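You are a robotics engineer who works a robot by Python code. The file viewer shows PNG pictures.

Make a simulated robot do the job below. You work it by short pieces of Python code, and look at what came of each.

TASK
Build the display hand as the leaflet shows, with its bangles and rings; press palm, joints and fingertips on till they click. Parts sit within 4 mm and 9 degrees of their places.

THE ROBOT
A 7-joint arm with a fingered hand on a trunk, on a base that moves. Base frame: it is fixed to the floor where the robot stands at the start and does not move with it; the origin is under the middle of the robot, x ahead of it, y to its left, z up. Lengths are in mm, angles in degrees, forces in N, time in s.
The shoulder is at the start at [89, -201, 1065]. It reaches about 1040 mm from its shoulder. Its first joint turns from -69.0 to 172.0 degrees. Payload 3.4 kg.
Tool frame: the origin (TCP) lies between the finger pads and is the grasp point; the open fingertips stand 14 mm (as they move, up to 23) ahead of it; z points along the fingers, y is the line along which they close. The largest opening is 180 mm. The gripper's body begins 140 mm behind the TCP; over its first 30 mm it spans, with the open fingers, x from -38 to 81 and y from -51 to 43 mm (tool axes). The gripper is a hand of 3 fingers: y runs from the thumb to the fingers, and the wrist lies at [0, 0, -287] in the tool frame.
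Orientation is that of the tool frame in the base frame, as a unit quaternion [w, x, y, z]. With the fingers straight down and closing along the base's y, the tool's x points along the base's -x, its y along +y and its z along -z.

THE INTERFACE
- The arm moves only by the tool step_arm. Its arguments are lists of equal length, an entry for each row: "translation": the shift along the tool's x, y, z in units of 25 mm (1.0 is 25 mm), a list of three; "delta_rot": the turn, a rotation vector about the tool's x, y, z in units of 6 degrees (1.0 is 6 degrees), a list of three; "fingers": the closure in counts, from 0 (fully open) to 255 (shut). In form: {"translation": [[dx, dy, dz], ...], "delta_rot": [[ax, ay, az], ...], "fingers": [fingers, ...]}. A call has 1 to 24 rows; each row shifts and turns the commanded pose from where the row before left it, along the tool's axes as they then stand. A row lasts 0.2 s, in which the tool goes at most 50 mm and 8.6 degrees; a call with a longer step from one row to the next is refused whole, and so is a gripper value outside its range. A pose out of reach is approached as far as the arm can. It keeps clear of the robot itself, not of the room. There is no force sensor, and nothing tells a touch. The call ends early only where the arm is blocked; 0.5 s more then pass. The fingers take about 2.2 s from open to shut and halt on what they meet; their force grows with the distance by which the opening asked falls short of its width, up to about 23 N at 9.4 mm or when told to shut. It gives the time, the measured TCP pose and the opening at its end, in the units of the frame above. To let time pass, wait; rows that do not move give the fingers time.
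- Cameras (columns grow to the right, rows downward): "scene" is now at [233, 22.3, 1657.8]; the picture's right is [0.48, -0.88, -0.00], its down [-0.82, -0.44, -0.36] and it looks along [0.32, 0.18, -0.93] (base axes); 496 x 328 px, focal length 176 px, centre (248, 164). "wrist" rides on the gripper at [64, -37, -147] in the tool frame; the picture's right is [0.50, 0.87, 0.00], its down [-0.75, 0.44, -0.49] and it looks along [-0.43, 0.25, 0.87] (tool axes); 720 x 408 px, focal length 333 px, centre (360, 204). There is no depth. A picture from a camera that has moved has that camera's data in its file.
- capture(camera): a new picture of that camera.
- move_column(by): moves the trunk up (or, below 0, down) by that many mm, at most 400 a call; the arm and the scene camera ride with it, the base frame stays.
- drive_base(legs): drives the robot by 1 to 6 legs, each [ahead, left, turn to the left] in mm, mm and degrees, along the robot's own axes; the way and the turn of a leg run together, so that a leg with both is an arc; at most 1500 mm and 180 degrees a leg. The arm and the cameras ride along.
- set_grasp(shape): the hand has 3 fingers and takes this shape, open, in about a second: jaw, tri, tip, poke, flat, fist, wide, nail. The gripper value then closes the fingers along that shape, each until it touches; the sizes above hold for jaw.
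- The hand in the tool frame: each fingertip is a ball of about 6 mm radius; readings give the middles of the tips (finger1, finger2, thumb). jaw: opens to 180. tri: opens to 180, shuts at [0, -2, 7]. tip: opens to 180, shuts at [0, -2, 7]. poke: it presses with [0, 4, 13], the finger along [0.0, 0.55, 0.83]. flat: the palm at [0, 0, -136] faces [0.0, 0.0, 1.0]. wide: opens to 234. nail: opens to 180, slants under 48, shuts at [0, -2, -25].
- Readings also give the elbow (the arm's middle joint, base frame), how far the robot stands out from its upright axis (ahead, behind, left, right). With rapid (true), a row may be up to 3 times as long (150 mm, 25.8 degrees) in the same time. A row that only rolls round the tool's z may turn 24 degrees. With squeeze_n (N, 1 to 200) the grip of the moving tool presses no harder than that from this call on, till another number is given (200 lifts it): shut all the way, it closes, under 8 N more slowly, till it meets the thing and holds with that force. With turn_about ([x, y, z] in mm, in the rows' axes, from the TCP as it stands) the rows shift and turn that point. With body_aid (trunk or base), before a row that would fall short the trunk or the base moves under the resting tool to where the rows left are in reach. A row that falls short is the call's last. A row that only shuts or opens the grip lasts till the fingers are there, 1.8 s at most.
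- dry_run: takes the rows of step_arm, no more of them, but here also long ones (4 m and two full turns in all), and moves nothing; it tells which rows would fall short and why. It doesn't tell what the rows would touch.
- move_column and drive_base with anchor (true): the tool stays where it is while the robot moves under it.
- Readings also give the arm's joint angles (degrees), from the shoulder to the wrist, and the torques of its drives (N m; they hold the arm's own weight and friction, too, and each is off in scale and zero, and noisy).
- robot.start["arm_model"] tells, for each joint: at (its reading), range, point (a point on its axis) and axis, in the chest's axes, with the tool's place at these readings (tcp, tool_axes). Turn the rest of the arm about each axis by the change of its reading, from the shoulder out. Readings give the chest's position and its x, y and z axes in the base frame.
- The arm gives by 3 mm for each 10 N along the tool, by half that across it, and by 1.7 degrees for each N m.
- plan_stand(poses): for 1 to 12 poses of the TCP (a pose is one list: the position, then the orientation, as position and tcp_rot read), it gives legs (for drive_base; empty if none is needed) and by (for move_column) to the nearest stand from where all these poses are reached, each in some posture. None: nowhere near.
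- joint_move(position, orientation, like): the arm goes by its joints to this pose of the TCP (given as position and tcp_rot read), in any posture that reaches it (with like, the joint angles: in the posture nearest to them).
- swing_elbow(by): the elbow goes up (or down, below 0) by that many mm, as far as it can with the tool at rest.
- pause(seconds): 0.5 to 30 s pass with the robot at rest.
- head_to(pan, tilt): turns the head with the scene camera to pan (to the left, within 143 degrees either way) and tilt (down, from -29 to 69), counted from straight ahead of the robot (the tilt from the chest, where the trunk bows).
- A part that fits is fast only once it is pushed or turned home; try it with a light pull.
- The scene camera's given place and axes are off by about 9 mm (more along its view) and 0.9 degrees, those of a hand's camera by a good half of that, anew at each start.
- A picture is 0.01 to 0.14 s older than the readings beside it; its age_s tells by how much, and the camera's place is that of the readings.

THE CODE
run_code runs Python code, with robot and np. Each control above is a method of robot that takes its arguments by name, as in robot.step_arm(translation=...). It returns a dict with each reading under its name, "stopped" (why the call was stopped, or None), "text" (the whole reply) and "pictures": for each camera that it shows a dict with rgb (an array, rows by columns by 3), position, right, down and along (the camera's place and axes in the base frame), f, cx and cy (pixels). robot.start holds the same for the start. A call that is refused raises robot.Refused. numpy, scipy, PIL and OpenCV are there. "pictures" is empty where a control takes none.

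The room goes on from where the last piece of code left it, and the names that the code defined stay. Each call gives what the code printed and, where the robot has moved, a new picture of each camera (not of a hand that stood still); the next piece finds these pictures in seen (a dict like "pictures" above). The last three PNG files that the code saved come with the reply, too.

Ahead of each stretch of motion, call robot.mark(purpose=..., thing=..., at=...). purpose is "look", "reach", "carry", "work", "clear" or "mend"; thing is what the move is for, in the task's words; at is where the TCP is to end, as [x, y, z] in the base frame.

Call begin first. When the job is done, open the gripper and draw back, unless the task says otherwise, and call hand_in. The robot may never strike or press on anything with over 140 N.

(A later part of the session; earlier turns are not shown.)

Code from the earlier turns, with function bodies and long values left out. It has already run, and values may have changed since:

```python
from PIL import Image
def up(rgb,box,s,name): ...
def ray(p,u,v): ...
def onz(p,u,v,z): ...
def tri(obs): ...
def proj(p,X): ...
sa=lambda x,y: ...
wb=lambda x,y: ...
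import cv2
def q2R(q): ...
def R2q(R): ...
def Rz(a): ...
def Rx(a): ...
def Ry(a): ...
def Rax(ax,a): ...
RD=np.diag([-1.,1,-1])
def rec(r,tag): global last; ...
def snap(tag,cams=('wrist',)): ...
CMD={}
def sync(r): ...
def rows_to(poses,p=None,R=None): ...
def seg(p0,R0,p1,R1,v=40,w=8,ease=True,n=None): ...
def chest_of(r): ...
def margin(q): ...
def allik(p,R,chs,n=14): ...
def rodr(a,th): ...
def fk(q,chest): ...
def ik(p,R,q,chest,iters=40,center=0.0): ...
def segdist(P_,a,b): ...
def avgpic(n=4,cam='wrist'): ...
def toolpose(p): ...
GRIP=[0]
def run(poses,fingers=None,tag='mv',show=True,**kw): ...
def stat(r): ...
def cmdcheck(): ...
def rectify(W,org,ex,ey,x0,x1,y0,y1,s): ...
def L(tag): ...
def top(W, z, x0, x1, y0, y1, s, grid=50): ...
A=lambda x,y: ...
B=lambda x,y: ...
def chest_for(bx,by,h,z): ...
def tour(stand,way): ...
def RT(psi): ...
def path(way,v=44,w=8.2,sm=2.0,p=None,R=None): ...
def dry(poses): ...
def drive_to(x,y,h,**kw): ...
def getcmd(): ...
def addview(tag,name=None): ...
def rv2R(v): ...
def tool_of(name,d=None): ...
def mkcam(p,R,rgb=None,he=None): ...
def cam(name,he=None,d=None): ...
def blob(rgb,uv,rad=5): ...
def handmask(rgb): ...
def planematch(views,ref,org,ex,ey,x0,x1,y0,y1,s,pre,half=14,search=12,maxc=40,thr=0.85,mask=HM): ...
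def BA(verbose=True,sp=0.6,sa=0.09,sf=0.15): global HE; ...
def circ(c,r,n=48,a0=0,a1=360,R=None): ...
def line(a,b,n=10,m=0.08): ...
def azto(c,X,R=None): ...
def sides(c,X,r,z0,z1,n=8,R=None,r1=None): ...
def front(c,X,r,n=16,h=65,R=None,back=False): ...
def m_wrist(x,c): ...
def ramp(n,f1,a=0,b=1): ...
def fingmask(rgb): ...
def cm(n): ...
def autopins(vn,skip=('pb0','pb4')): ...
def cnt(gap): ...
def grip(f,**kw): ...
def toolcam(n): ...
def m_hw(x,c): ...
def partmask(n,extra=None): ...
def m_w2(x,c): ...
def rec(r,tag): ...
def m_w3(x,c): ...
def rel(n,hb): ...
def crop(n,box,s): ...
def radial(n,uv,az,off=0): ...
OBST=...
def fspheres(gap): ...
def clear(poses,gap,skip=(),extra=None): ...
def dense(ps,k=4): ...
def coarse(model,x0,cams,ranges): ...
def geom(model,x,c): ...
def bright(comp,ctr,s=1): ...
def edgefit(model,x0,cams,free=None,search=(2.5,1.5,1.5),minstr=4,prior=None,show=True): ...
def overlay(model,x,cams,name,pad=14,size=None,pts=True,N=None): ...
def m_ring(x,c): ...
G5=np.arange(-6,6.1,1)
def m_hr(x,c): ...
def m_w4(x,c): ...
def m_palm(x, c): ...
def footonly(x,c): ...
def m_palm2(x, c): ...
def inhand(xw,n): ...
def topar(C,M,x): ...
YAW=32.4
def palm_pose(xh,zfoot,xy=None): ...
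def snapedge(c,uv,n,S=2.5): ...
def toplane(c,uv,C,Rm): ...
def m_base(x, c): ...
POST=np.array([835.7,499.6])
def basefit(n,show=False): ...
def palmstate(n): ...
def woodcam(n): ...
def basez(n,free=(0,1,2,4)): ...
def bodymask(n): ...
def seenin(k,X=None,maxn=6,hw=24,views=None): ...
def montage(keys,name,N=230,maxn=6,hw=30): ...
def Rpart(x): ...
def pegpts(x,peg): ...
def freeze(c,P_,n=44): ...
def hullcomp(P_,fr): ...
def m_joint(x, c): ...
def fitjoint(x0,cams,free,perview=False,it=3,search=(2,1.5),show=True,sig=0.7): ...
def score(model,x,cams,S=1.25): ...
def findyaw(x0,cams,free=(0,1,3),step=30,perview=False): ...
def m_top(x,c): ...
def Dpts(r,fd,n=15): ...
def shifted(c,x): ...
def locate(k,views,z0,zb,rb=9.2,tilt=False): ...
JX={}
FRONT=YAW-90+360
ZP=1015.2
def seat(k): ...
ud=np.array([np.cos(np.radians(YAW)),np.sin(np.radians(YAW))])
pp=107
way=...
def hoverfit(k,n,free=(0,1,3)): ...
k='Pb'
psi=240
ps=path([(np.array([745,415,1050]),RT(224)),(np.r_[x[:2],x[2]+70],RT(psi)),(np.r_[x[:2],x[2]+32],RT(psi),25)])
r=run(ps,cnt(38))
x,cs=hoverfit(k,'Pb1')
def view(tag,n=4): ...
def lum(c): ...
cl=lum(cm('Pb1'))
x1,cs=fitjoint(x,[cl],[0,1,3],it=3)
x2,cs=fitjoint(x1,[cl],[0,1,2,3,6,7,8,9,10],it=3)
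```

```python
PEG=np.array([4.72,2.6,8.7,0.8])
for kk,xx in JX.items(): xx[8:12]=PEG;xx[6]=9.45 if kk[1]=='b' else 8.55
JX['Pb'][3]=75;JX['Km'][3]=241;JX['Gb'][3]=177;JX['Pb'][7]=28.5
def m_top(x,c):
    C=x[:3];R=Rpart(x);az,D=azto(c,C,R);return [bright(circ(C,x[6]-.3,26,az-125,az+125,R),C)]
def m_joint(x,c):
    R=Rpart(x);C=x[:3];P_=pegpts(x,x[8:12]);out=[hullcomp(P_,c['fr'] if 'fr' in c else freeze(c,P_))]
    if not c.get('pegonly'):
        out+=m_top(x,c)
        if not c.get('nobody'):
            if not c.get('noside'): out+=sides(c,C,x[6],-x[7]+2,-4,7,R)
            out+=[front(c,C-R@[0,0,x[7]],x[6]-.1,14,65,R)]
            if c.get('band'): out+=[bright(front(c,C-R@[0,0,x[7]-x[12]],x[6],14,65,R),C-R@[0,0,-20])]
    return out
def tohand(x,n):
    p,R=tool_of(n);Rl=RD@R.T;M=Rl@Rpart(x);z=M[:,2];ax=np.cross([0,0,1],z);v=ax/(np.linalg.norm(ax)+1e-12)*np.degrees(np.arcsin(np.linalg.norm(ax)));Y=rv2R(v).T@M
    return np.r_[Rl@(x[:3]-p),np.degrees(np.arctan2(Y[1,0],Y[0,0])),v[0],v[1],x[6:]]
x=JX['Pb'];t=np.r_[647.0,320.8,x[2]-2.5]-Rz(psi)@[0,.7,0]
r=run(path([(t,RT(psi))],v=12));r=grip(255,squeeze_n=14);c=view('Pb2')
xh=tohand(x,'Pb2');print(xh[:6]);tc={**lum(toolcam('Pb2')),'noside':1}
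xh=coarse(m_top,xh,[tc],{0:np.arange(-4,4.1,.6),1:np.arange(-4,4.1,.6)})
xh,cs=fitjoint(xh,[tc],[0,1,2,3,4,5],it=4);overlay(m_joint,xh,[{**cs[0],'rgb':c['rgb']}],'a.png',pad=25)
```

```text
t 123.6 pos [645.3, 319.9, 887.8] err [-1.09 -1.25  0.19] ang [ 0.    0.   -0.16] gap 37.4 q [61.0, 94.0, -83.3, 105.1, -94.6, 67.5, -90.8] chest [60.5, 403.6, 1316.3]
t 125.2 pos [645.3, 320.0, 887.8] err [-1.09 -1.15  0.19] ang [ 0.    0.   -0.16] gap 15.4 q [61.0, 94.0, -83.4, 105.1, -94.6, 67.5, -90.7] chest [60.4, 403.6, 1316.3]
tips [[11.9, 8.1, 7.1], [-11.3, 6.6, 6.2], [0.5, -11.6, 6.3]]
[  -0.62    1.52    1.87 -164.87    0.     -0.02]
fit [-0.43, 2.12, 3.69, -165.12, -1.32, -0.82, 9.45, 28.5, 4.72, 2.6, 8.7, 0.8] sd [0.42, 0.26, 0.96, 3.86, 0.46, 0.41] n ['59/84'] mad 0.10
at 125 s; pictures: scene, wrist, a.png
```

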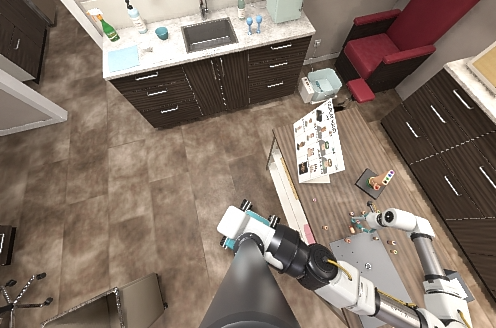

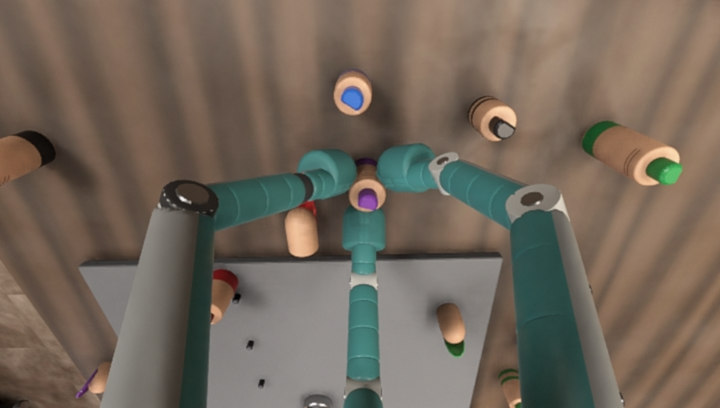

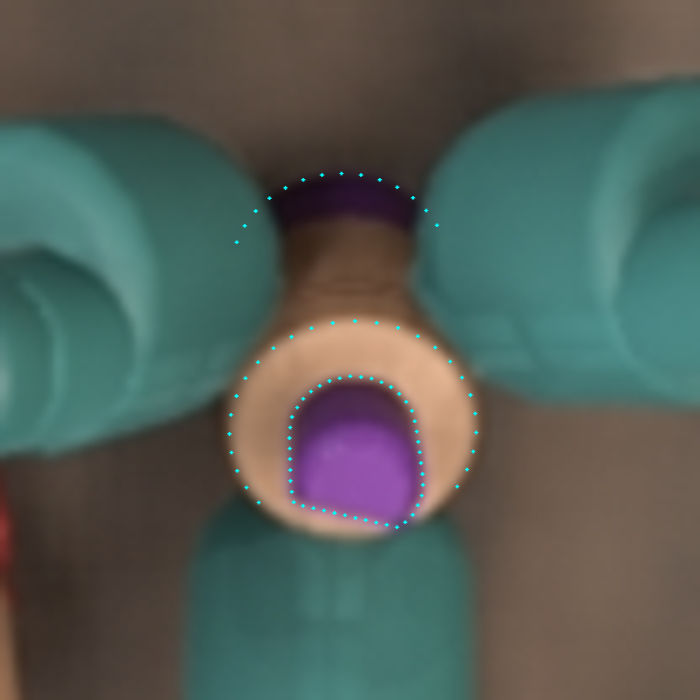

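```python
def fingmask(rgb,d=5):
    a=rgb.astype(int);teal=((a[...,1]-a[...,0]>14)&(a[...,2]-a[...,0]>10)&(a[...,1]-a[...,2]<20)&(a[...,2]-a[...,1]<8)).astype(np.uint8)
    teal=cv2.morphologyEx(teal,cv2.MORPH_OPEN,np.ones((3,3),np.uint8))
    return cv2.dilate(teal,np.ones((d,d),np.uint8))
def heldcam(n):
    c=toolcam(n);c['mask']=fingmask(c['rgb'],3);return {**lum(c),'noside':1}
def m_held(x,c):
    R=Rpart(x);C=x[:3];P_=pegpts(x,x[8:12]);az,D=azto(c,C,R)
    return [hullcomp(P_,c['fr']),bright(circ(C,x[6]-.3,30,az-115,az+115,R),C),front(c,C-R@[0,0,x[7]],x[6]-.1,16,42,R)]
def fitheld(x0,n,zprior,show=True,sz=0.5,st=2.5,fprior=None):
    tc=heldcam(n);x=coarse(m_top,x0,[tc],{0:np.arange(-2.4,2.5,.6),1:np.arange(-2.4,2.5,.6)})
    pr=lambda x:[(x[2]-zprior)*.3/sz,x[4]*.3/st,x[5]*.3/st]
    for i in range(4):
        c={**tc,'fr':freeze(tc,pegpts(x,x[8:12]))};x=edgefit(m_held,x,[c],free=[0,1,2,3,4,5],search=(2,1.5) if i==0 else (1.25,),prior=pr,show=show and i==3,minstr=2.5)
    return x,{**c,'rgb':tc['col']}
def hold_pose(xh,xy,zbot,facing=None,level=1.0):
    facing=FRONT if facing is None else facing
    Rh=Rpart(xh);B=xh[:3]-Rh@[0,0,xh[7]];M=Rz(facing)@Rpart(np.r_[xh[:4],xh[4:6]*level]).T
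    return np.r_[xy,zbot]-M@B,M@RD
def heldspheres(xh): 
    return np.array([np.r_[RD@(xh[:3]-[0,0,z]),xh[6]] for z in(xh[7]-xh[6],xh[7]/2)])
ZH=x[2]-tool_of('Pb2')[0][2];ZH=(ZH+2.5)/2;print(ZH)
xh,cc=fitheld(xh,'Pb2',ZH)
robot.mark(purpose='carry',thing='purple base joint',at=[866,519,1041])
t,Rt=hold_pose(xh,seat('P'),ZP+13,level=0);p=CMD['p']
ps=path([(p+[0,0,45],RT(psi),22),(np.array([700,365,1010]),RT(205)),(np.array([790,440,1075]),RT(150)),(t+[0,0,18],Rt),(t,Rt,10)]);print(len(ps),dry(ps),clear(dense(ps),16,skip=['Pb'],extra=heldspheres(xh)))
```

```text
2.1875363198795412
fit [-0.41, 2.11, 3.6, -163.81, -1.26, -0.85, 9.45, 28.5, 4.72, 2.6, 8.7, 0.8] sd [0.3, 0.19, 0.7, 3.0, 0.35, 0.29] n ['85/90'] mad 0.13
23 every row is in reach [((3.8, 91), 'pegP'), ((13.0, 91), 'palm'), ((13.7, 91), 'pegB')]
at 125 s; pictures: scene, wrist
```

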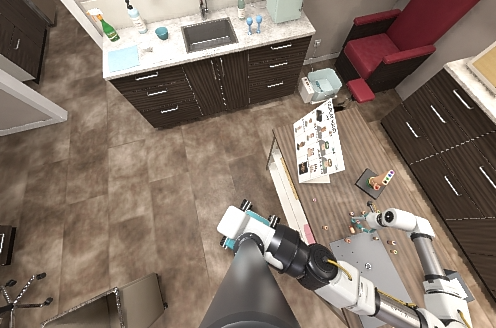

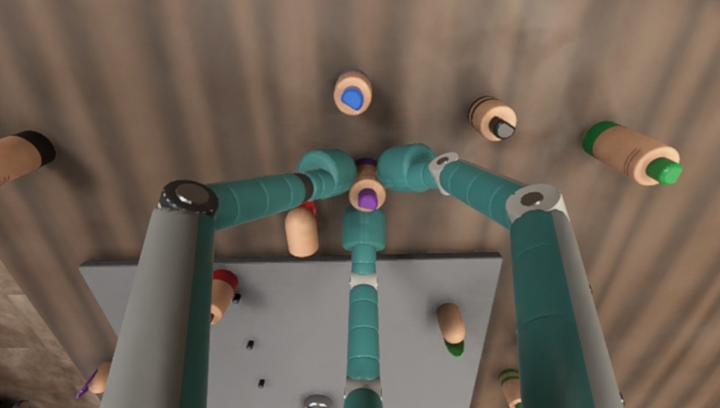

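```python
def fitheld(x0,n,zfix,show=True,st=2.5):
    tc=heldcam(n);x=np.array(x0,float);d=x[:3]-tc['position'];x[:3]+=d*(zfix-x[2])/d[2]
    x=coarse(m_top,x,[tc],{0:np.arange(-2.4,2.5,.6),1:np.arange(-2.4,2.5,.6)})
    pr=lambda x:[x[4]*.3/st,x[5]*.3/st]
    for i in range(4):
        c={**tc,'fr':freeze(tc,pegpts(x,x[8:12]))};x=edgefit(m_held,x,[c],free=[0,1,3,4,5,6],search=(2,1.5) if i==0 else (1.25,),prior=pr,show=show and i==3,minstr=2.5)
    return x,{**c,'rgb':tc['col']}
xh,cc=fitheld(xh,'Pb2',ZH)
t,Rt=hold_pose(xh,seat('P'),ZP+13,level=0)
ps=path([(p+[0,0,45],RT(psi),22),(np.array([700,365,1010]),RT(205)),(np.array([790,440,1075]),RT(150)),(t+[0,0,18],Rt),(t,Rt,10)])
r=run(ps);print(r['fingertips'],r['joint torques']);c=view('Pb3')
xh,cc=fitheld(xh,'Pb3',ZH);overlay(m_held,xh,[cc],'a.png',pad=25)
up(c['rgb'],(290,90,450,250),6,'b.png')
```

```text
fit [0.23, 2.51, 2.19, -163.91, -1.37, -0.68, 9.57, 28.5, 4.72, 2.6, 8.7, 0.8] sd [0.05, 0.05, 2.58, 0.35, 0.26, 0.06] n ['86/90'] mad 0.13
t 131.0 pos [867.8, 517.3, 1055.2] err [-0.38 -1.66  0.7 ] ang [ 0.28 -0.21  0.27] gap 15.4 q [84.7, 52.6, -68.8, 45.1, -104.7, 98.6, 20.9] chest [62.7, 405.8, 1313.4]
[[11.7, 6.8, 6.1], [-11.3, 6.6, 6.2], [0.5, -11.6, 6.3]] [21.25, 2.96, 8.17, 1.43, 0.93, 0.1, 0.12]
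fit [0.16, 2.23, 2.19, -161.54, -2.12, -0.2, 9.49, 28.5, 4.72, 2.6, 8.7, 0.8] sd [0.06, 0.05, 4.44, 0.52, 0.32, 0.06] n ['85/90'] mad 0.16
at 131 s; pictures: scene, wrist, a.png, b.png
```

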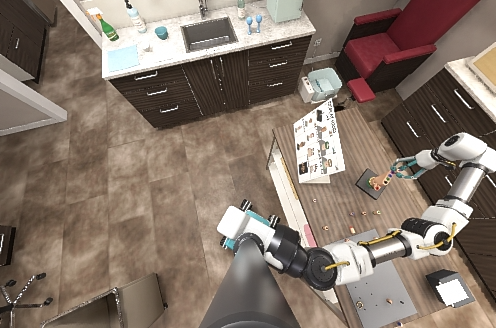

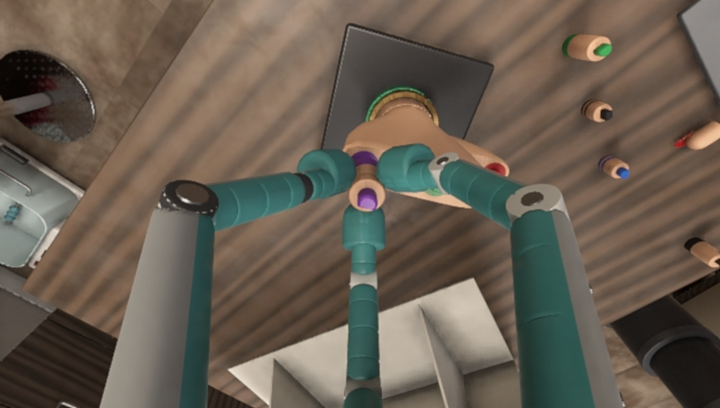

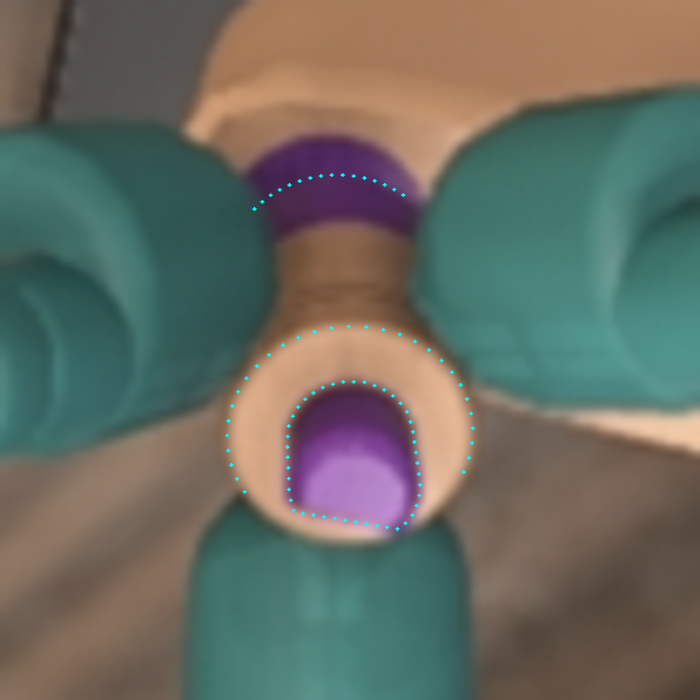

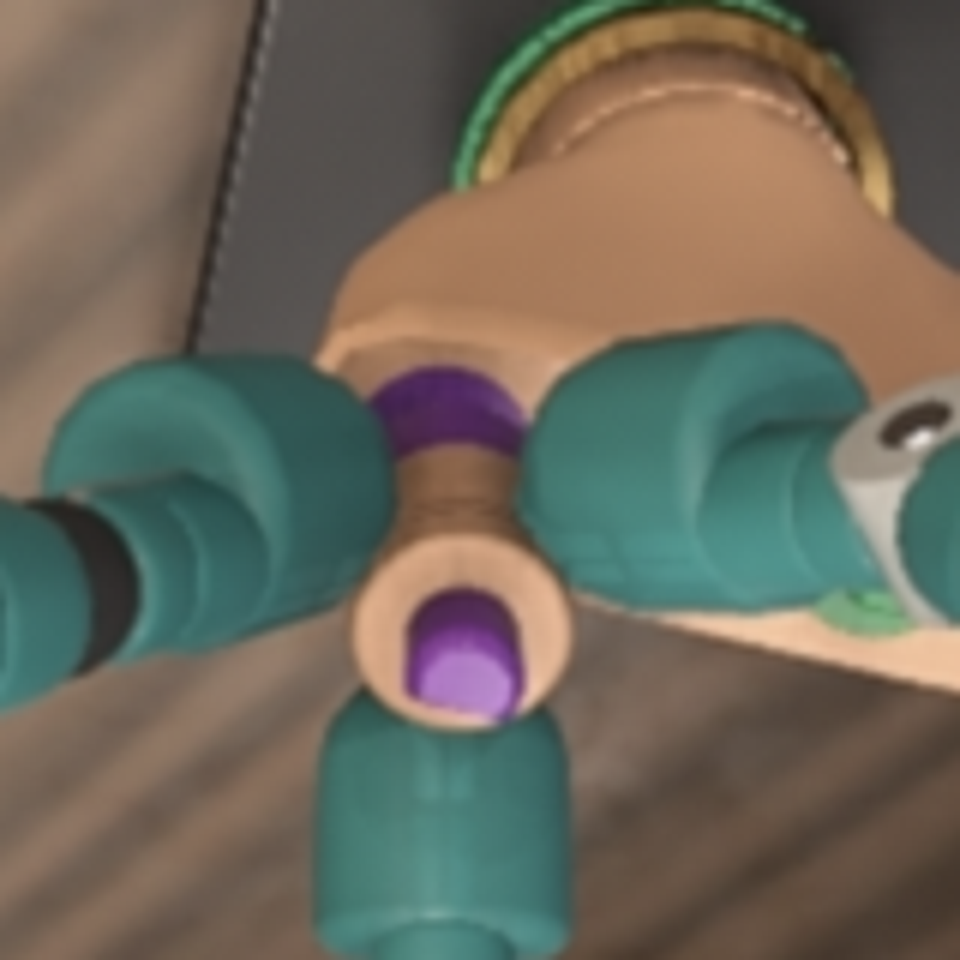

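```python
xh2,_=fitheld(xh,'Pb2',ZH)
def bandpos(n,x,hb):
    tc=heldcam(n);m=lambda y,c:[bright(front(c,np.r_[y[:2],x[2]-x[7]+hb],9.45,14,32),np.r_[y[:2],x[2]+50])]
    y=coarse(m,x[:2],[tc],{0:G5/3,1:G5/3});return edgefit(m,y,[tc],show=False)
for n in('Pb2','Pb3'):print(n,bandpos(n,xh2,9))
def m_disc(x,c): return [bright(front(c,x[:3],9.29,18,c.get('arc',52)),x[:3],-1)]
b=basez('Pb3');print(b,tool_of('Pb3')[0]-CMD['p'])
c=lum(cm('Pb3'));c['mask']=fingmask(c['col'],3)
xs=edgefit(m_disc,np.r_[seat('P'),ZP+b[4]-880],[c],free=[0,1],search=(3,1.5,1.25));overlay(m_disc,xs,[{**c,'rgb':c['col']}],'a.png')
print('seat by base',b[:2]+seat('P')-POST)
def bottom(n,xh):
    p,R=tool_of(n);M=R@RD@Rpart(xh);return p+R@RD@xh[:3]-M[:,2]*xh[7],np.degrees(np.arctan2(M[1,0],M[0,0]))%360,np.degrees(M[:2,2])
print(bottom('Pb3',xh2),bottom('Pb3',xh))
```

```text
fit [0.22, 2.51, 2.19, -163.48, -1.36, -0.69, 9.57, 28.5, 4.72, 2.6, 8.7, 0.8] sd [0.05, 0.05, 2.7, 0.35, 0.26, 0.06] n ['87/90'] mad 0.13
Pb2 [0.55 2.27]
Pb3 [0.45 2.09]
[835.83 499.69  32.34  69.55 879.84   2.  ] [-0.69 -1.66  0.34]
fit [865.88, 518.8, 1015.04] sd [0.1, 0.1] n ['18/18'] mad 0.04
seat by base [866.39 519.08]
(array([ 865.67,  517.41, 1028.53]), np.float64(303.15936025211005), array([-1.31, -1.25])) (array([ 866.38,  517.31, 1028.55]), np.float64(305.089212629746), array([-2.18, -1.  ]))
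at 131 s; pictures: a.png
```

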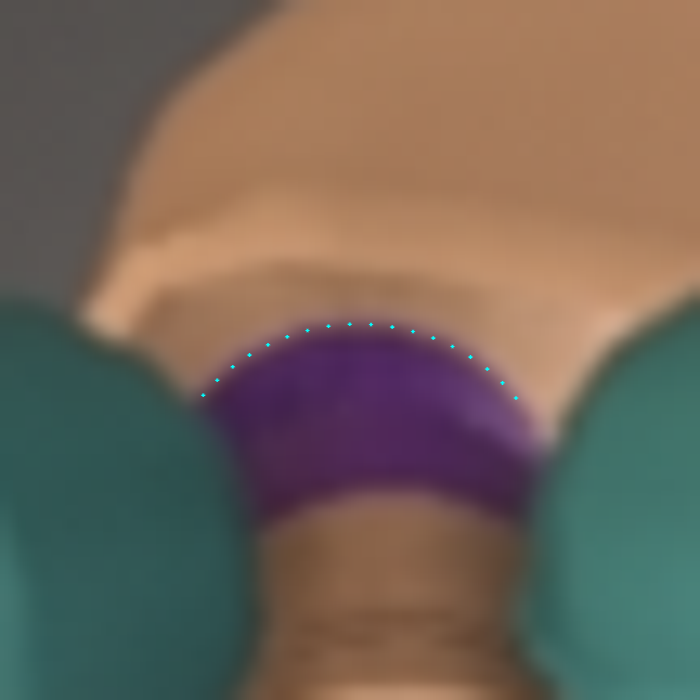

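```python
xh=xh2.copy();xh[:2]+=[-.08,-.2];xh[3]=-163.5
def seatfit(n,k,zs=ZP,r=9.29,show=False,arc=50):
    b=basez(n);c=lum(cm(n));c['mask']=fingmask(c['col'],3);c['arc']=arc
    m=lambda x,c:[bright(front(c,x[:3],r,18,arc),x[:3],-1)]
    x0=np.r_[b[:2]+seat(k)-POST,zs+b[4]-880]
    xs=edgefit(m,x0,[c],free=[0,1],search=(2.5,1.5,1.25),show=show);return xs,x0
def adjust(n,xh,target,dz,facing=FRONT,gain=1.0):
    """new command: moves the held part's bottom by the measured offset, sets it upright"""
    B,f,tl=bottom(n,xh);p,R=tool_of(n);M=R@RD@Rpart(xh);dR=Rz(facing)@M.T
    Bl=RD@(xh[:3]-Rpart(xh)@[0,0,xh[7]]);Bc=CMD['p']+CMD['R']@Bl;Rn=dR@CMD['R']
    return Bc+np.r_[(np.array(target[:2])-B[:2])*gain,dz]-Rn@Bl,Rn
t,Rt=adjust('Pb3',xh,[866.0,518.9],-2.5,gain=0.85)
r=run(seg(CMD['p'],CMD['R'],t,Rt,n=2));c=view('Pb4')
print(seatfit('Pb4','P'),bottom('Pb4',xh),bandpos('Pb4',xh2,9),tool_of('Pb4')[0]-CMD['p'])
```

```text
t 131.9 pos [869.1, 519.3, 1053.4] err [ 0.22 -1.49  1.45] ang [-0.02  0.05 -0.21] gap 15.4 q [85.7, 50.1, -69.4, 40.5, -105.4, 100.0, 20.0] chest [62.7, 405.9, 1313.4]
(array([ 866.26,  519.51, 1015.97]), array([ 866.85,  519.57, 1015.97])) (array([ 866.02,  518.96, 1027.46]), np.float64(301.93326362167005), array([0.28, 0.14])) [0.48 2.  ] [-0.52 -1.33  1.76]
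at 132 s; pictures: scene, wrist
```

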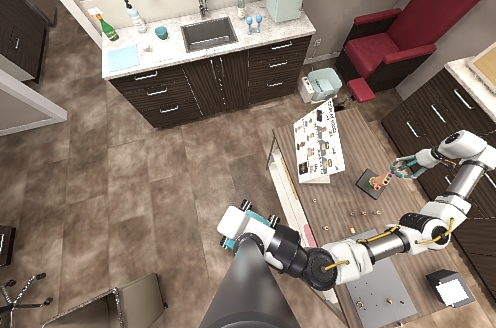

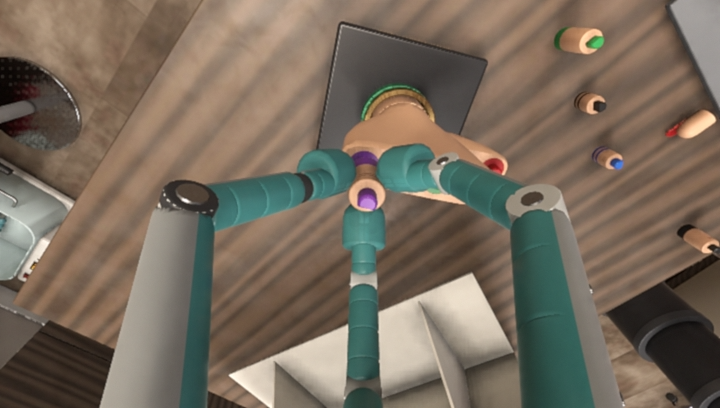

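```python
def state(n,xh,zs):
    x,_=fitheld(xh,n,xh[2],show=False);p,R=tool_of(n);b=basez(n);zt=p[2]-(b[4]-880)
    # in-hand slip along the tool from the top circle's shift in the picture
    tc=toolcam(n);o,d=ray(tc,*proj(tc,x[:3]));hz=np.r_[o[:2]-xh[:2],0];hz/=np.linalg.norm(hz);s=((xh[:3]-o)@hz)/(d@hz);zs_=(o+s*d)[2]
    print(f'tool z {zt:.2f} give {zt-CMD["p"][2]:.2f} | in hand dxy {np.round(x[:2]-xh[:2],2)} yaw {x[3]-xh[3]:.1f} slip {zs_-xh[2]:.2f} | gap to seat {zt+zs_-xh[7]-zs:.2f} | tq',last['joint torques'][:4],'tips z',[t[2] for t in last['fingertips']])
    return x
state('Pb4',xh,ZP)
robot.mark(purpose='work',thing='purple base joint',at=[869,521,1038])
p=CMD['p']+[.3,.4,0]
r=run([(p-[0,0,d],Rt) for d in(1,3,5,7,8.5)]);c=view('Pb5');x=state('Pb5',xh,ZP)
```

```text
tool z 1052.94 give 0.99 | in hand dxy [ 0.02 -0.08] yaw 3.3 slip -0.05 | gap to seat 11.38 | tq [22.81, 1.21, 7.29, 1.3] tips z [6.1, 6.2, 6.3]
t 133.1 pos [870.5, 519.4, 1046.6] err [ 1.32 -1.79  3.15] ang [ 0.14  0.08 -0.05] gap 15.6 q [85.2, 49.8, -69.4, 39.8, -105.4, 99.4, 19.7] chest [60.8, 405.6, 1313.5]
tool z 1047.22 give 3.77 | in hand dxy [ 0.   -0.17] yaw -0.3 slip -0.17 | gap to seat 5.55 | tq [20.3, 1.57, 6.61, 0.9] tips z [6.1, 5.2, 6.3]
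at 133 s; pictures: scene, wrist
```

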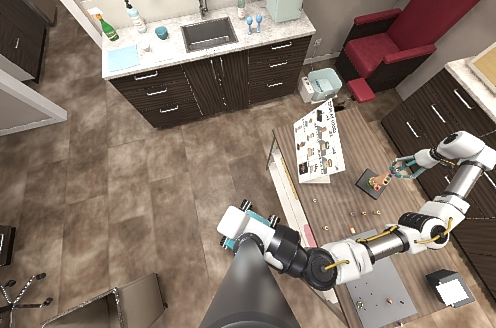

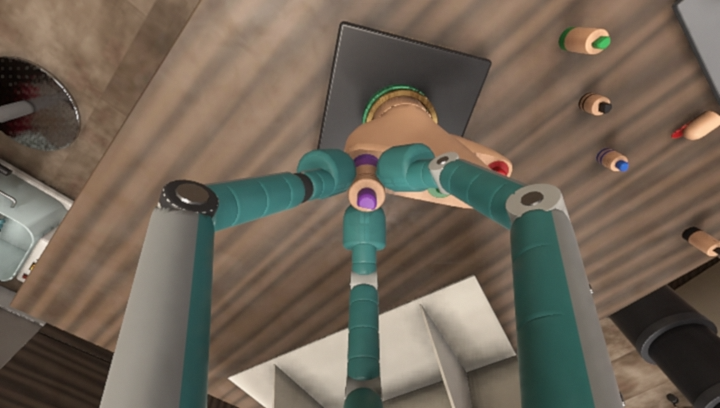

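```python
print(seatfit('Pb5','P'),bottom('Pb5',xh),bandpos('Pb5',xh2,9))
Image.fromarray(np.hstack([crop(n,(335,135,400,220),7) for n in('Pb3','Pb4','Pb5')])).save('a.png')
```

```text
(array([ 867.25,  518.67, 1014.99]), array([ 867.66,  518.82, 1014.99])) (array([ 867.7 ,  519.18, 1020.76]), np.float64(302.0107760613029), array([0.35, 0.1 ])) [0.58 2.35]
at 133 s; pictures: a.png
```

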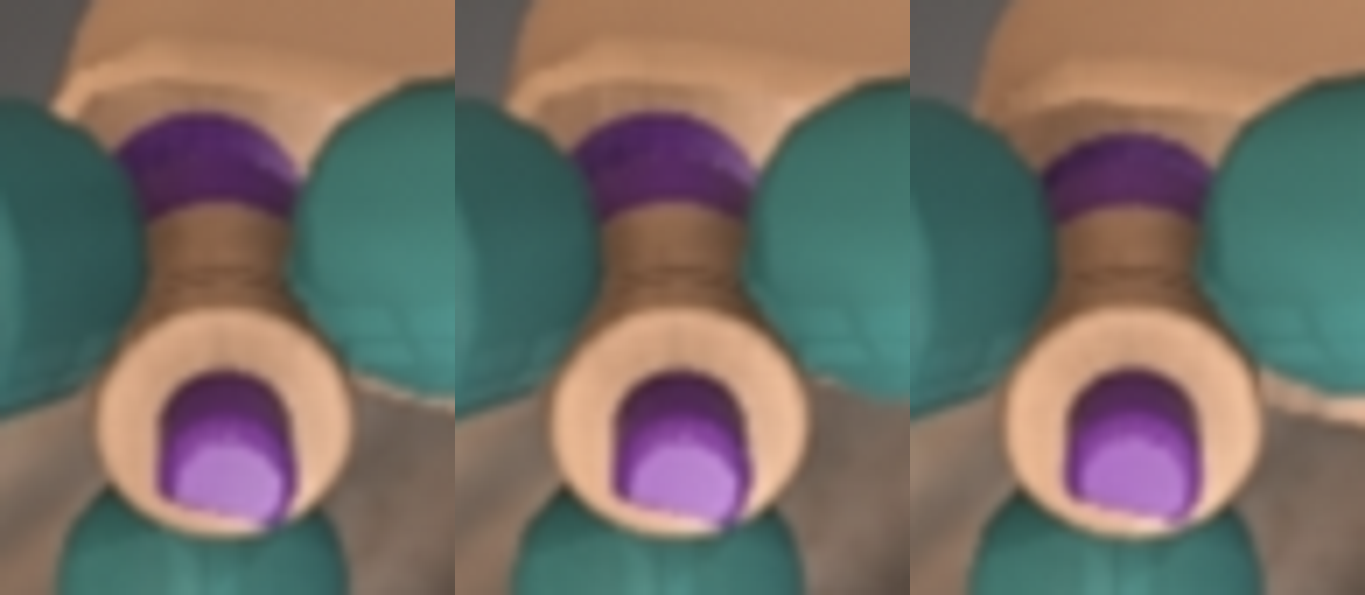

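```python
p=CMD['p']+[-.3,-.2,0]
r=run([(p-[0,0,d],Rt) for d in(2,4,6,8)]);c=view('Pb6');x=state('Pb6',xh,ZP);print(seatfit('Pb6','P'),bottom('Pb6',xh),bandpos('Pb6',xh2,9))
Image.fromarray(np.hstack([crop(n,(335,135,400,220),7) for n in('Pb4','Pb5','Pb6')])).save('a.png')
```

```text
t 134.2 pos [868.2, 521.0, 1040.3] err [-0.68  0.01  4.85] ang [ 0.17 -0.09 -0.05] gap 16.0 q [84.5, 49.9, -69.4, 40.0, -105.2, 98.6, 19.8] chest [61.6, 406.0, 1313.5]
tool z 1040.62 give 5.17 | in hand dxy [ 0.21 -0.01] yaw -0.3 slip 0.32 | gap to seat -0.57 | tq [17.64, 1.78, 5.63, 1.29] tips z [5.6, 5.2, 6.3]
(array([ 865.86,  519.27, 1014.8 ]), array([ 866.67,  519.29, 1014.8 ])) (array([ 865.75,  519.91, 1013.96]), np.float64(302.00472157422047), array([0.13, 0.06])) [0.51 2.23]
at 134 s; pictures: scene, wrist, a.png
```

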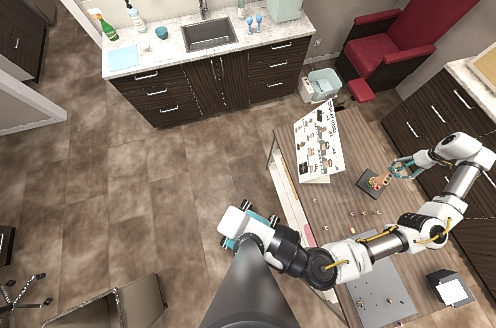

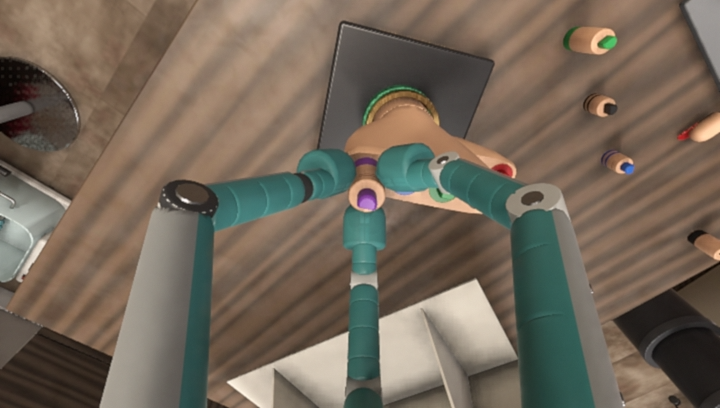

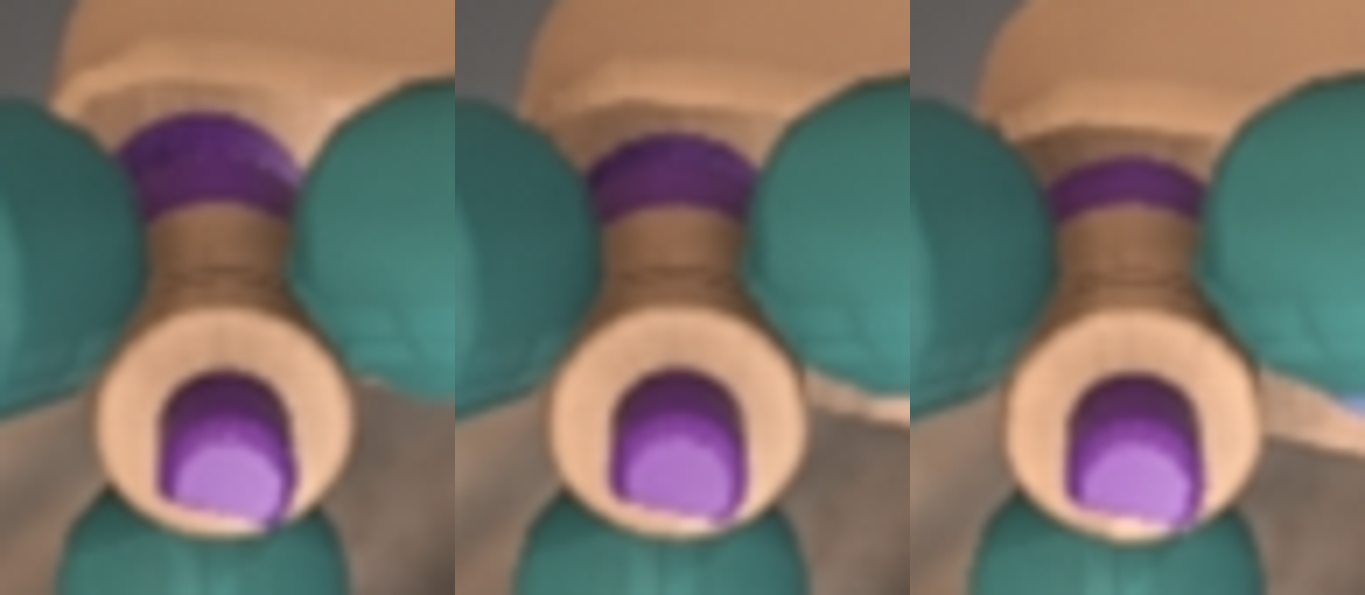

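```python
p=CMD['p'].copy()
r=run([(p-[0,0,d],Rt) for d in(2.5,5)]);c=view('Pb7');x=state('Pb7',xh,ZP)
r=run([(np.r_[p[:2],z],Rt) for z in(1037,1041.5,1044.5)]);c=view('Pb8');x=state('Pb8',xh,ZP)
Image.fromarray(np.hstack([crop(n,(335,135,400,220),7) for n in('Pb6','Pb7','Pb8')])).save('a.png')
```

```text
t 134.9 pos [867.9, 520.1, 1039.8] err [-0.98 -0.89  9.35] ang [ 0.26 -0.15 -0.05] gap 16.5 q [84.3, 49.8, -69.3, 39.9, -105.2, 98.3, 19.7] chest [59.0, 405.4, 1314.6]
tool z 1039.68 give 9.23 | in hand dxy [0.24 0.35] yaw 3.3 slip 0.73 | gap to seat -1.10 | tq [13.36, 0.57, 3.72, 0.89] tips z [5.6, 5.2, 6.3]
t 135.7 pos [868.9, 519.4, 1040.5] err [ 0.02 -1.59 -4.  ] ang [ 0.05  0.14 -0.05] gap 16.3 q [84.7, 50.0, -69.5, 40.2, -105.3, 99.0, 20.0] chest [63.5, 405.8, 1313.5]
tool z 1041.52 give -2.98 | in hand dxy [-0.26 -0.17] yaw -1.1 slip -0.58 | gap to seat -0.57 | tq [26.46, 3.83, 9.39, 1.74] tips z [6.5, 6.5, 6.3]
at 136 s; pictures: scene, wrist, a.png
```

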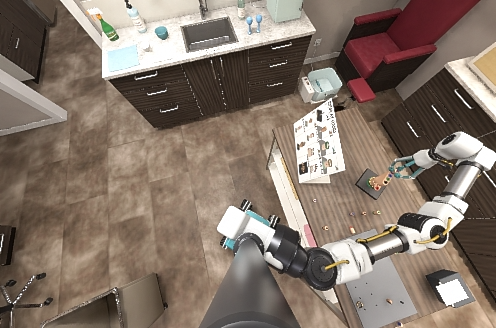

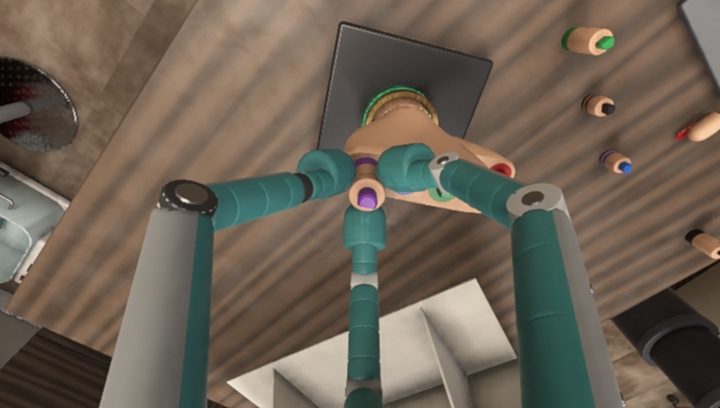

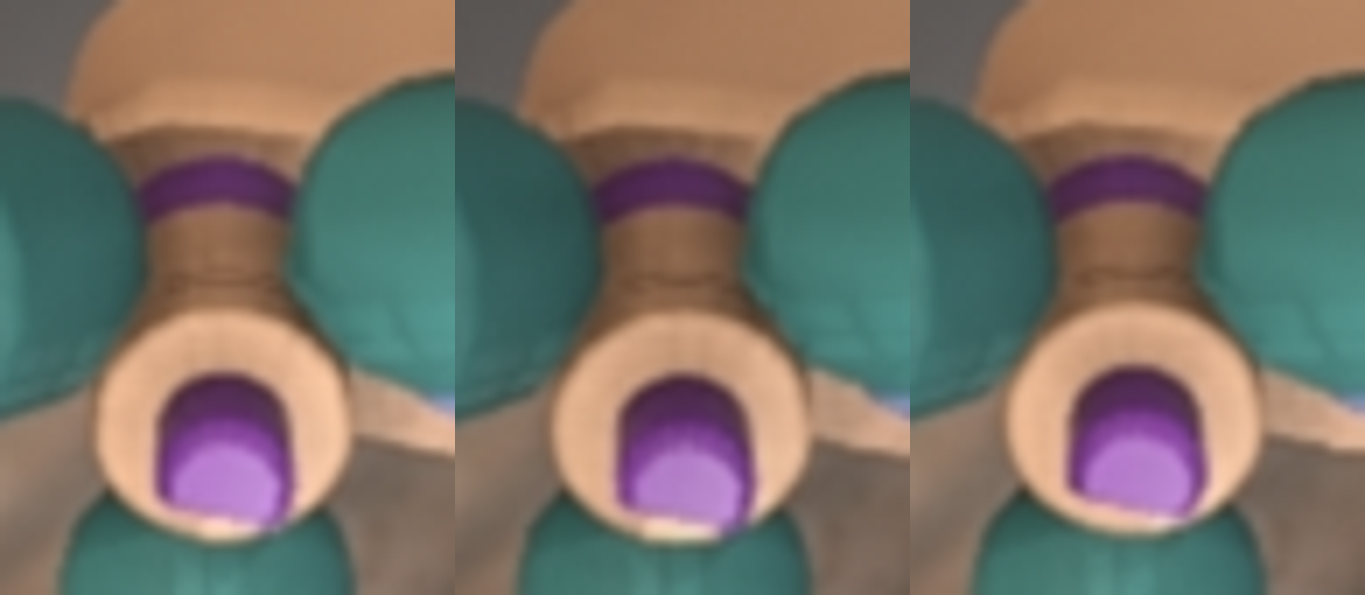

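```python
def curpsi():
    M=CMD['R']@RD;a=np.degrees(np.arctan2(M[1,0],M[0,0]));ref=125-last['joint angles'][6]
    return a+360*np.round((ref-a)/360)
def release(zrel,gap,thing):
    robot.mark(purpose='clear',thing=thing,at=[float(CMD['p'][0]),float(CMD['p'][1]),float(zrel+35)])
    P_=np.r_[CMD['p'][:2],zrel];r=run([(P_,CMD['R']),(P_,CMD['R'])],[255,cnt(gap)],show=False);assert r['finger_gap']>gap-5,r['finger_gap']
def travel(t,Rt,psi1,zup,zmid,zabove,vend=22,vup=22,fm=0.3):
    """up to zup, over to above t (zabove), down to t; the turn is spread over the way"""
    p=CMD['p'];psi0=curpsi();a=np.r_[p[:2],zup];b=np.r_[t[:2],zabove]
    way=[(a,CMD['R'],vup)]
    for s in(fm,0.5*(1+fm)):
        q=a+(b-a)*s;q[2]=zmid+(zabove-zmid)*(s-fm)/(1-fm);way.append((q,RT(psi0+(psi1-psi0)*s)))
    return path(way+[(b,Rt),(np.array(t,float),Rt,vend)])
def placed(k,z,H):
    OBST[k]=[(*seat(k),JX[k][6],z+H),(*seat(k),4.7,z+H+8.7)];TOP[k]=z+H
TOP={}
def approach(k,pp,thing,zup,gap=38,psi=None,fm=0.35):
    x=JX[k];psi=(pp+x[3]-FRONT+40)%360-40 if psi is None else psi
    t=np.r_[x[:2],x[2]+32];robot.mark(purpose='reach',thing=thing,at=[float(x[0]),float(x[1]),float(x[2]-2.5)])
    ps=travel(t,RT(psi),psi,zup,zup,x[2]+70,fm=fm)
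    cl=clear(dense(ps)[6:],gap);cg=clear([(np.r_[x[:2],x[2]-2.5+d],RT(psi)) for d in(0,10)],gap,skip=[k]);d=dry(ps+[(np.r_[x[:2],x[2]-3],RT(psi))])
    print('psi',round(psi,1),len(ps),d,cl,cg);assert d.startswith('every') and cg[0][0][0]>2 and cl[0][0][0]>0
    r=run(ps,[GRIP[0]]*3+[cnt(gap)]*(len(ps)-3));view(k+'1')
    cc=lum(cm(k+'1'));x=coarse(m_top,x,[cc],{0:np.arange(-4,4.1,.8),1:np.arange(-4,4.1,.8)});x,cs=fitjoint(x,[cc],[0,1,3],it=4)
    overlay(m_joint,x,[{**cs[0],'rgb':cc['col']}],'a.png',pad=12,N=500);print('prior',JX[k][:4],'err',tool_of(k+'1')[0]-CMD['p']);return x,psi
release(1041.5,32,'purple base joint');placed('Pb',ZP,28);del OBST['pegP']
xw_,psi=approach('Bb',62.4,'blue base joint',1078)
```

```text
psi 165.9 15 every row is in reach [((11.1, 0), 'Pb'), ((21.1, 53), 'Bb'), ((24.7, 0), 'pegB')] [((18.8, 0), 'Gm'), ((41.6, 0), 'Gt'), ((103.5, 0), 'Gb')]
t 141.5 pos [777.7, 174.1, 933.1] err [ 0.48 -0.86  1.44] ang [ 0.    0.   -0.16] gap 39.6 q [60.6, 99.2, -80.4, 78.4, -81.4, 71.3, -50.8] chest [62.0, 402.7, 1314.8]
fit [776.76, 175.03, 899.66, 45.35, 0.0, 0.0, 9.45, 37.33, 4.72, 2.6, 8.7, 0.8] sd [0.06, 0.04, 2.3] n ['96/98'] mad 0.15
prior [777.22 174.96 899.66  45.91] err [ 0.64 -1.1   1.35]
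at 142 s; pictures: scene, wrist, a.png
```

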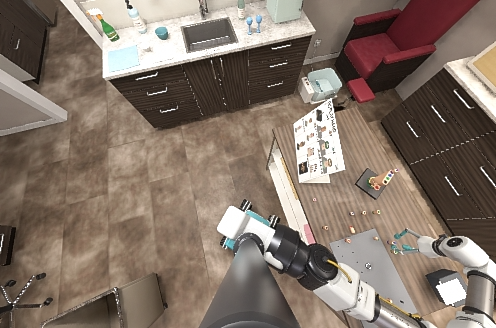

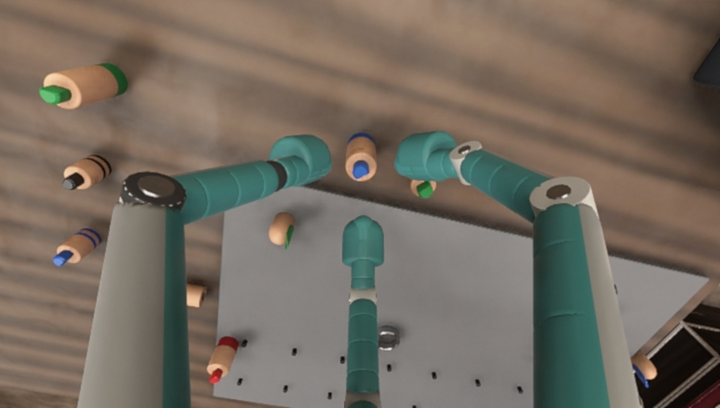

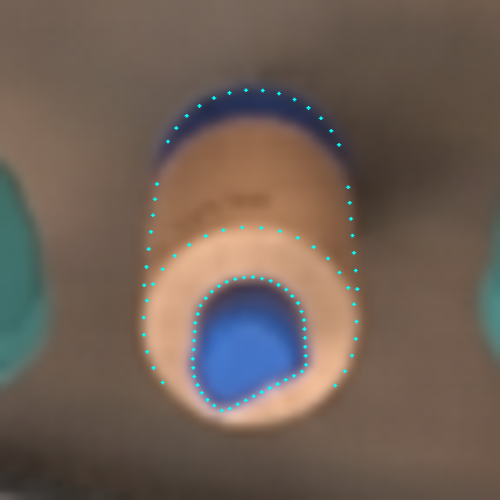

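```python
def take(k,x,psi,dz=2.5,sq=14):
    err=tool_of(k+'1')[0]-CMD['p']
    t=np.r_[x[:2]-0.6*err[:2],x[2]-dz-0.3*err[2]]-Rz(psi)@[0,.7,0]
    r=run(path([(t,RT(psi))],v=12),show=False);r=grip(255,squeeze_n=sq);view(k+'2')
    assert 11<r['finger_gap']<20
    zt=0.6*tool_of(k+'2')[0][2]+0.4*(CMD['p'][2]+0.5);xh=tohand(x,k+'2');f0=xh[3];xh[2]=x[2]-zt;xh[4:6]=0
    xh[:2]=[0,1.7];xh,cc=fitheld(xh,k+'2',xh[2]);overlay(m_held,xh,[cc],'a.png',pad=25,N=500)
    print('facing in hand: expected %.1f seen %.1f'%(f0,xh[3]));xh[3]=f0+0.5*((xh[3]-f0+180)%360-180);xh[6]=x[6];return xh
def carry(k,xh,zs,thing,zsafe,hov=12.5,level=1.0):
    t,Rt=hold_pose(xh,seat(k),zs+hov,level=level);M=Rt@RD;pp=(np.degrees(np.arctan2(M[1,0],M[0,0]))+40)%360-40
    robot.mark(purpose='carry',thing=thing,at=[float(t[0]),float(t[1]),float(t[2]-hov)])
    zab=max(t[2]+16,zsafe+xh[7]-xh[2]);D=np.linalg.norm(t[:2]-CMD['p'][:2])
    ps=travel(t,Rt,pp,CMD['p'][2]+50,zab-15,zab,vend=9,fm=max(0.25,min(0.55,1-170/D)))
    cl=clear(dense(ps)[4:],16,skip=[k],extra=heldspheres(xh));d=dry(ps+[(t-[0,0,22],Rt)]);print('psi',round(pp,1),len(ps),d,cl);assert d.startswith('every') and cl[0][0][0]>1
    r=run(ps);view(k+'3');return r
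def measure(k,n,xh,zs,r=9.29,arc=50):
    x,cc=fitheld(xh,n,xh[2],show=False);xs,x0=seatfit(n,k,zs,r,arc=arc);B,f,tl=bottom(n,xh)
    print('in hand d',np.round(x[:6]-xh[:6],2),'| seat',xs,'by base',x0[:2],'| bottom',B,'facing %.1f'%f,'tilt',tl,'| offset',xs[:2]-B[:2],x0[:2]-B[:2],'gap %.1f'%(B[2]-xs[2]),'err',tool_of(n)[0]-CMD['p'])
    m=lambda y,c:m_held(x,c)[:2]+[front(c,RD@tool_of(n)[1].T@(xs-tool_of(n)[0]),r,18,arc)]
    overlay(m,x,[cc],'b.png',pad=18);return x,xs,x0,B
k='Bb';xh=take(k,xw_,psi)
carry(k,xh,ZP,'blue base joint',1058)
x,xs,x0,B=measure(k,k+'3',xh,ZP)
```

```text
t 144.5 pos [778.6, 174.7, 897.4] err [ 2.06 -1.67  0.65] ang [ 0.    0.   -0.16] gap 19.1 q [58.3, 97.4, -83.1, 77.1, -80.2, 66.4, -51.1] chest [62.0, 402.8, 1314.8]
tips [[11.1, 6.8, 7.4], [-11.2, 6.0, 6.7], [0.0, -13.0, 5.8]]
fit [0.62, 0.33, 2.19, -128.33, -1.46, 0.04, 9.51, 37.33, 4.72, 2.6, 8.7, 0.8] sd [0.05, 0.04, 2.28, 0.23, 0.2, 0.05] n ['89/90'] mad 0.09
facing in hand: expected -120.5 seen -128.3
psi 66.8 20 every row is in reach [((3.3, 75), 'pegB'), ((5.6, 69), 'Pb'), ((12.5, 75), 'palm')]
t 149.4 pos [847.1, 505.9, 1062.2] err [ 1.21  0.52 -0.63] ang [-0.13 -0.19  0.19] gap 18.6 q [82.0, 55.9, -64.9, 51.7, -104.3, 101.4, 63.2] chest [62.7, 405.4, 1316.0]
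in hand d [-0.39  0.09  0.   -3.1  -0.98 -0.19] | seat [ 847.    505.91 1015.16] by base [847.38 505.63] | bottom [ 846.91  505.58 1027.17] facing 302.6 tilt [-0.11  0.17] | offset [0.09 0.33] [0.47 0.05] gap 12.0 err [ 0.97 -0.37 -0.53]
at 149 s; pictures: scene, wrist, a.png, b.png
```

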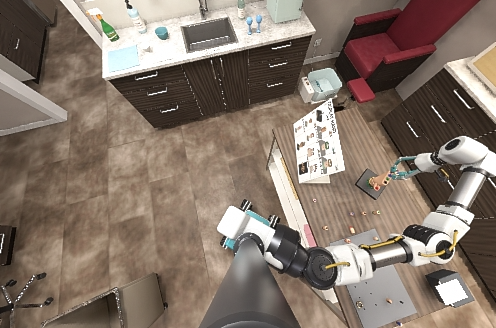

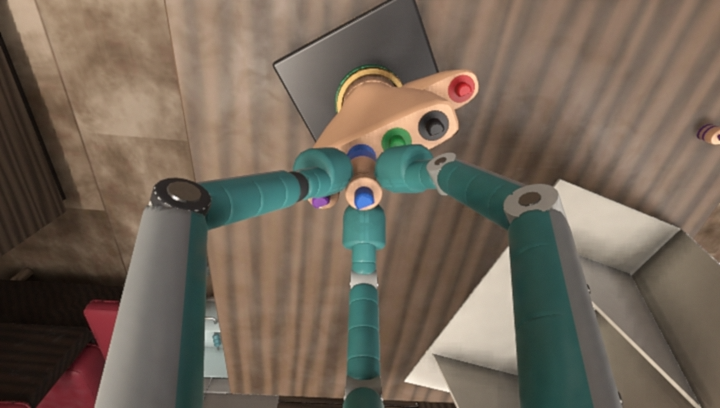

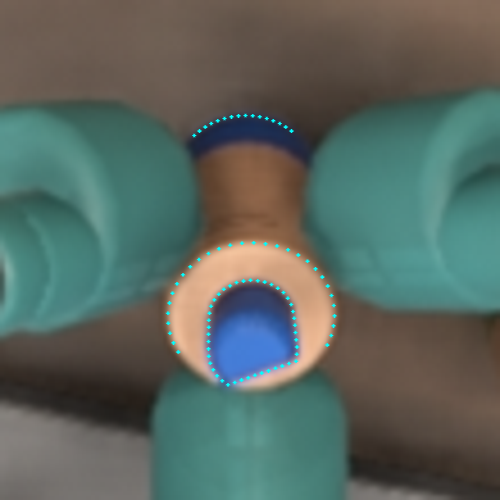

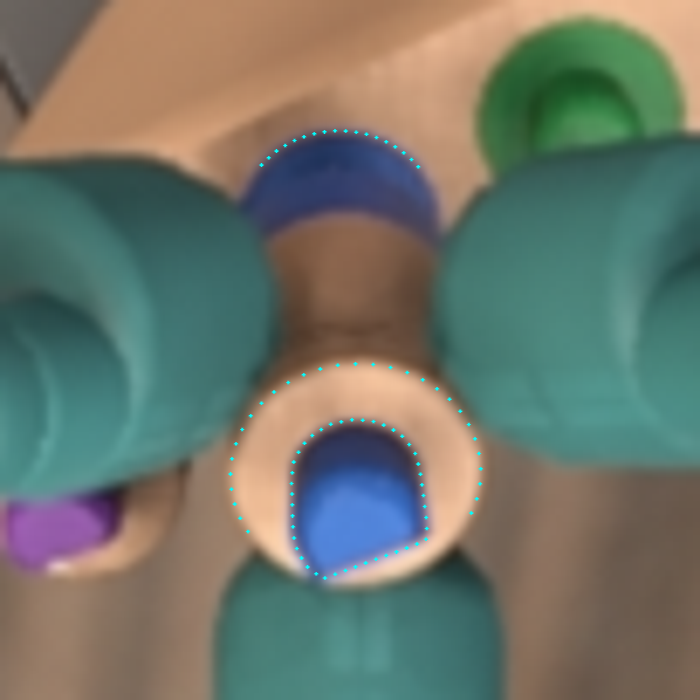

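```python
def bandpos(n,x,hb):
    tc=heldcam(n);m=lambda y,c:[bright(front(c,np.r_[y[:2],x[2]-x[7]+hb],x[6],14,32),np.r_[y[:2],x[2]+50])]
    y=coarse(m,x[:2],[tc],{0:G5/3,1:G5/3});return edgefit(m,y,[tc],show=False)
def update(k,n,xh,x,hb=9,f=None):
    """carry the bottom measured at the pick over to view n, by the band's edge"""
    db=bandpos(n,xh,hb)-bandpos(k+'2',xh,hb);B0=xh[:3]-Rpart(xh)@[0,0,xh[7]];dt=x[:2]-xh[:2]
    B1=B0[:2]+dt+(db-dt)*xh[7]/(xh[7]-hb);d=(x[:2]-B1)/xh[7];y=xh.copy();y[:2]=x[:2];y[4]=-np.degrees(d[1]);y[5]=np.degrees(d[0])
    if f is not None:y[3]=f
    print('band shift',db,'top shift',dt,'->',y[:6]);return y
xh0=xh.copy();xh=update(k,k+'3',xh0,x,f=-127.5)
B,f,tl=bottom(k+'3',xh);tg=(2*xs[:2]+x0[:2])/3;print(tg-B[:2],f,tl)
t,Rt=adjust(k+'3',xh,tg,-2,gain=0.9)
robot.mark(purpose='work',thing='blue base joint',at=[float(t[0]),float(t[1]),float(t[2]-10)])
r=run([(t,Rt)]+[(t-[0,0,d],Rt) for d in(1,3,5,7)]);c=view(k+'4');x=state(k+'4',xh,ZP);print(seatfit(k+'4',k)[0]-bottom(k+'4',xh)[0])
```

```text
band shift [-0.09 -0.27] top shift [-0.39  0.09] -> [   0.23    0.43    2.19 -127.5    -2.19   -0.56]
[-0.14  0.39] 299.53052178592213 [-1.02 -0.1 ]
t 150.7 pos [846.2, 504.7, 1057.2] err [-0.21 -1.1   3.37] ang [ 0.41 -0.13 -0.13] gap 18.4 q [81.7, 55.3, -64.9, 49.7, -103.8, 101.3, 59.5] chest [61.0, 405.6, 1316.0]
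tool z 1056.96 give 3.13 | in hand dxy [0.16 0.15] yaw 0.3 slip 0.41 | gap to seat 7.03 | tq [18.01, 4.19, 7.27, 1.41] tips z [7.4, 5.9, 5.8]
[-0.23  0.2  -6.64]
at 151 s; pictures: scene, wrist
```

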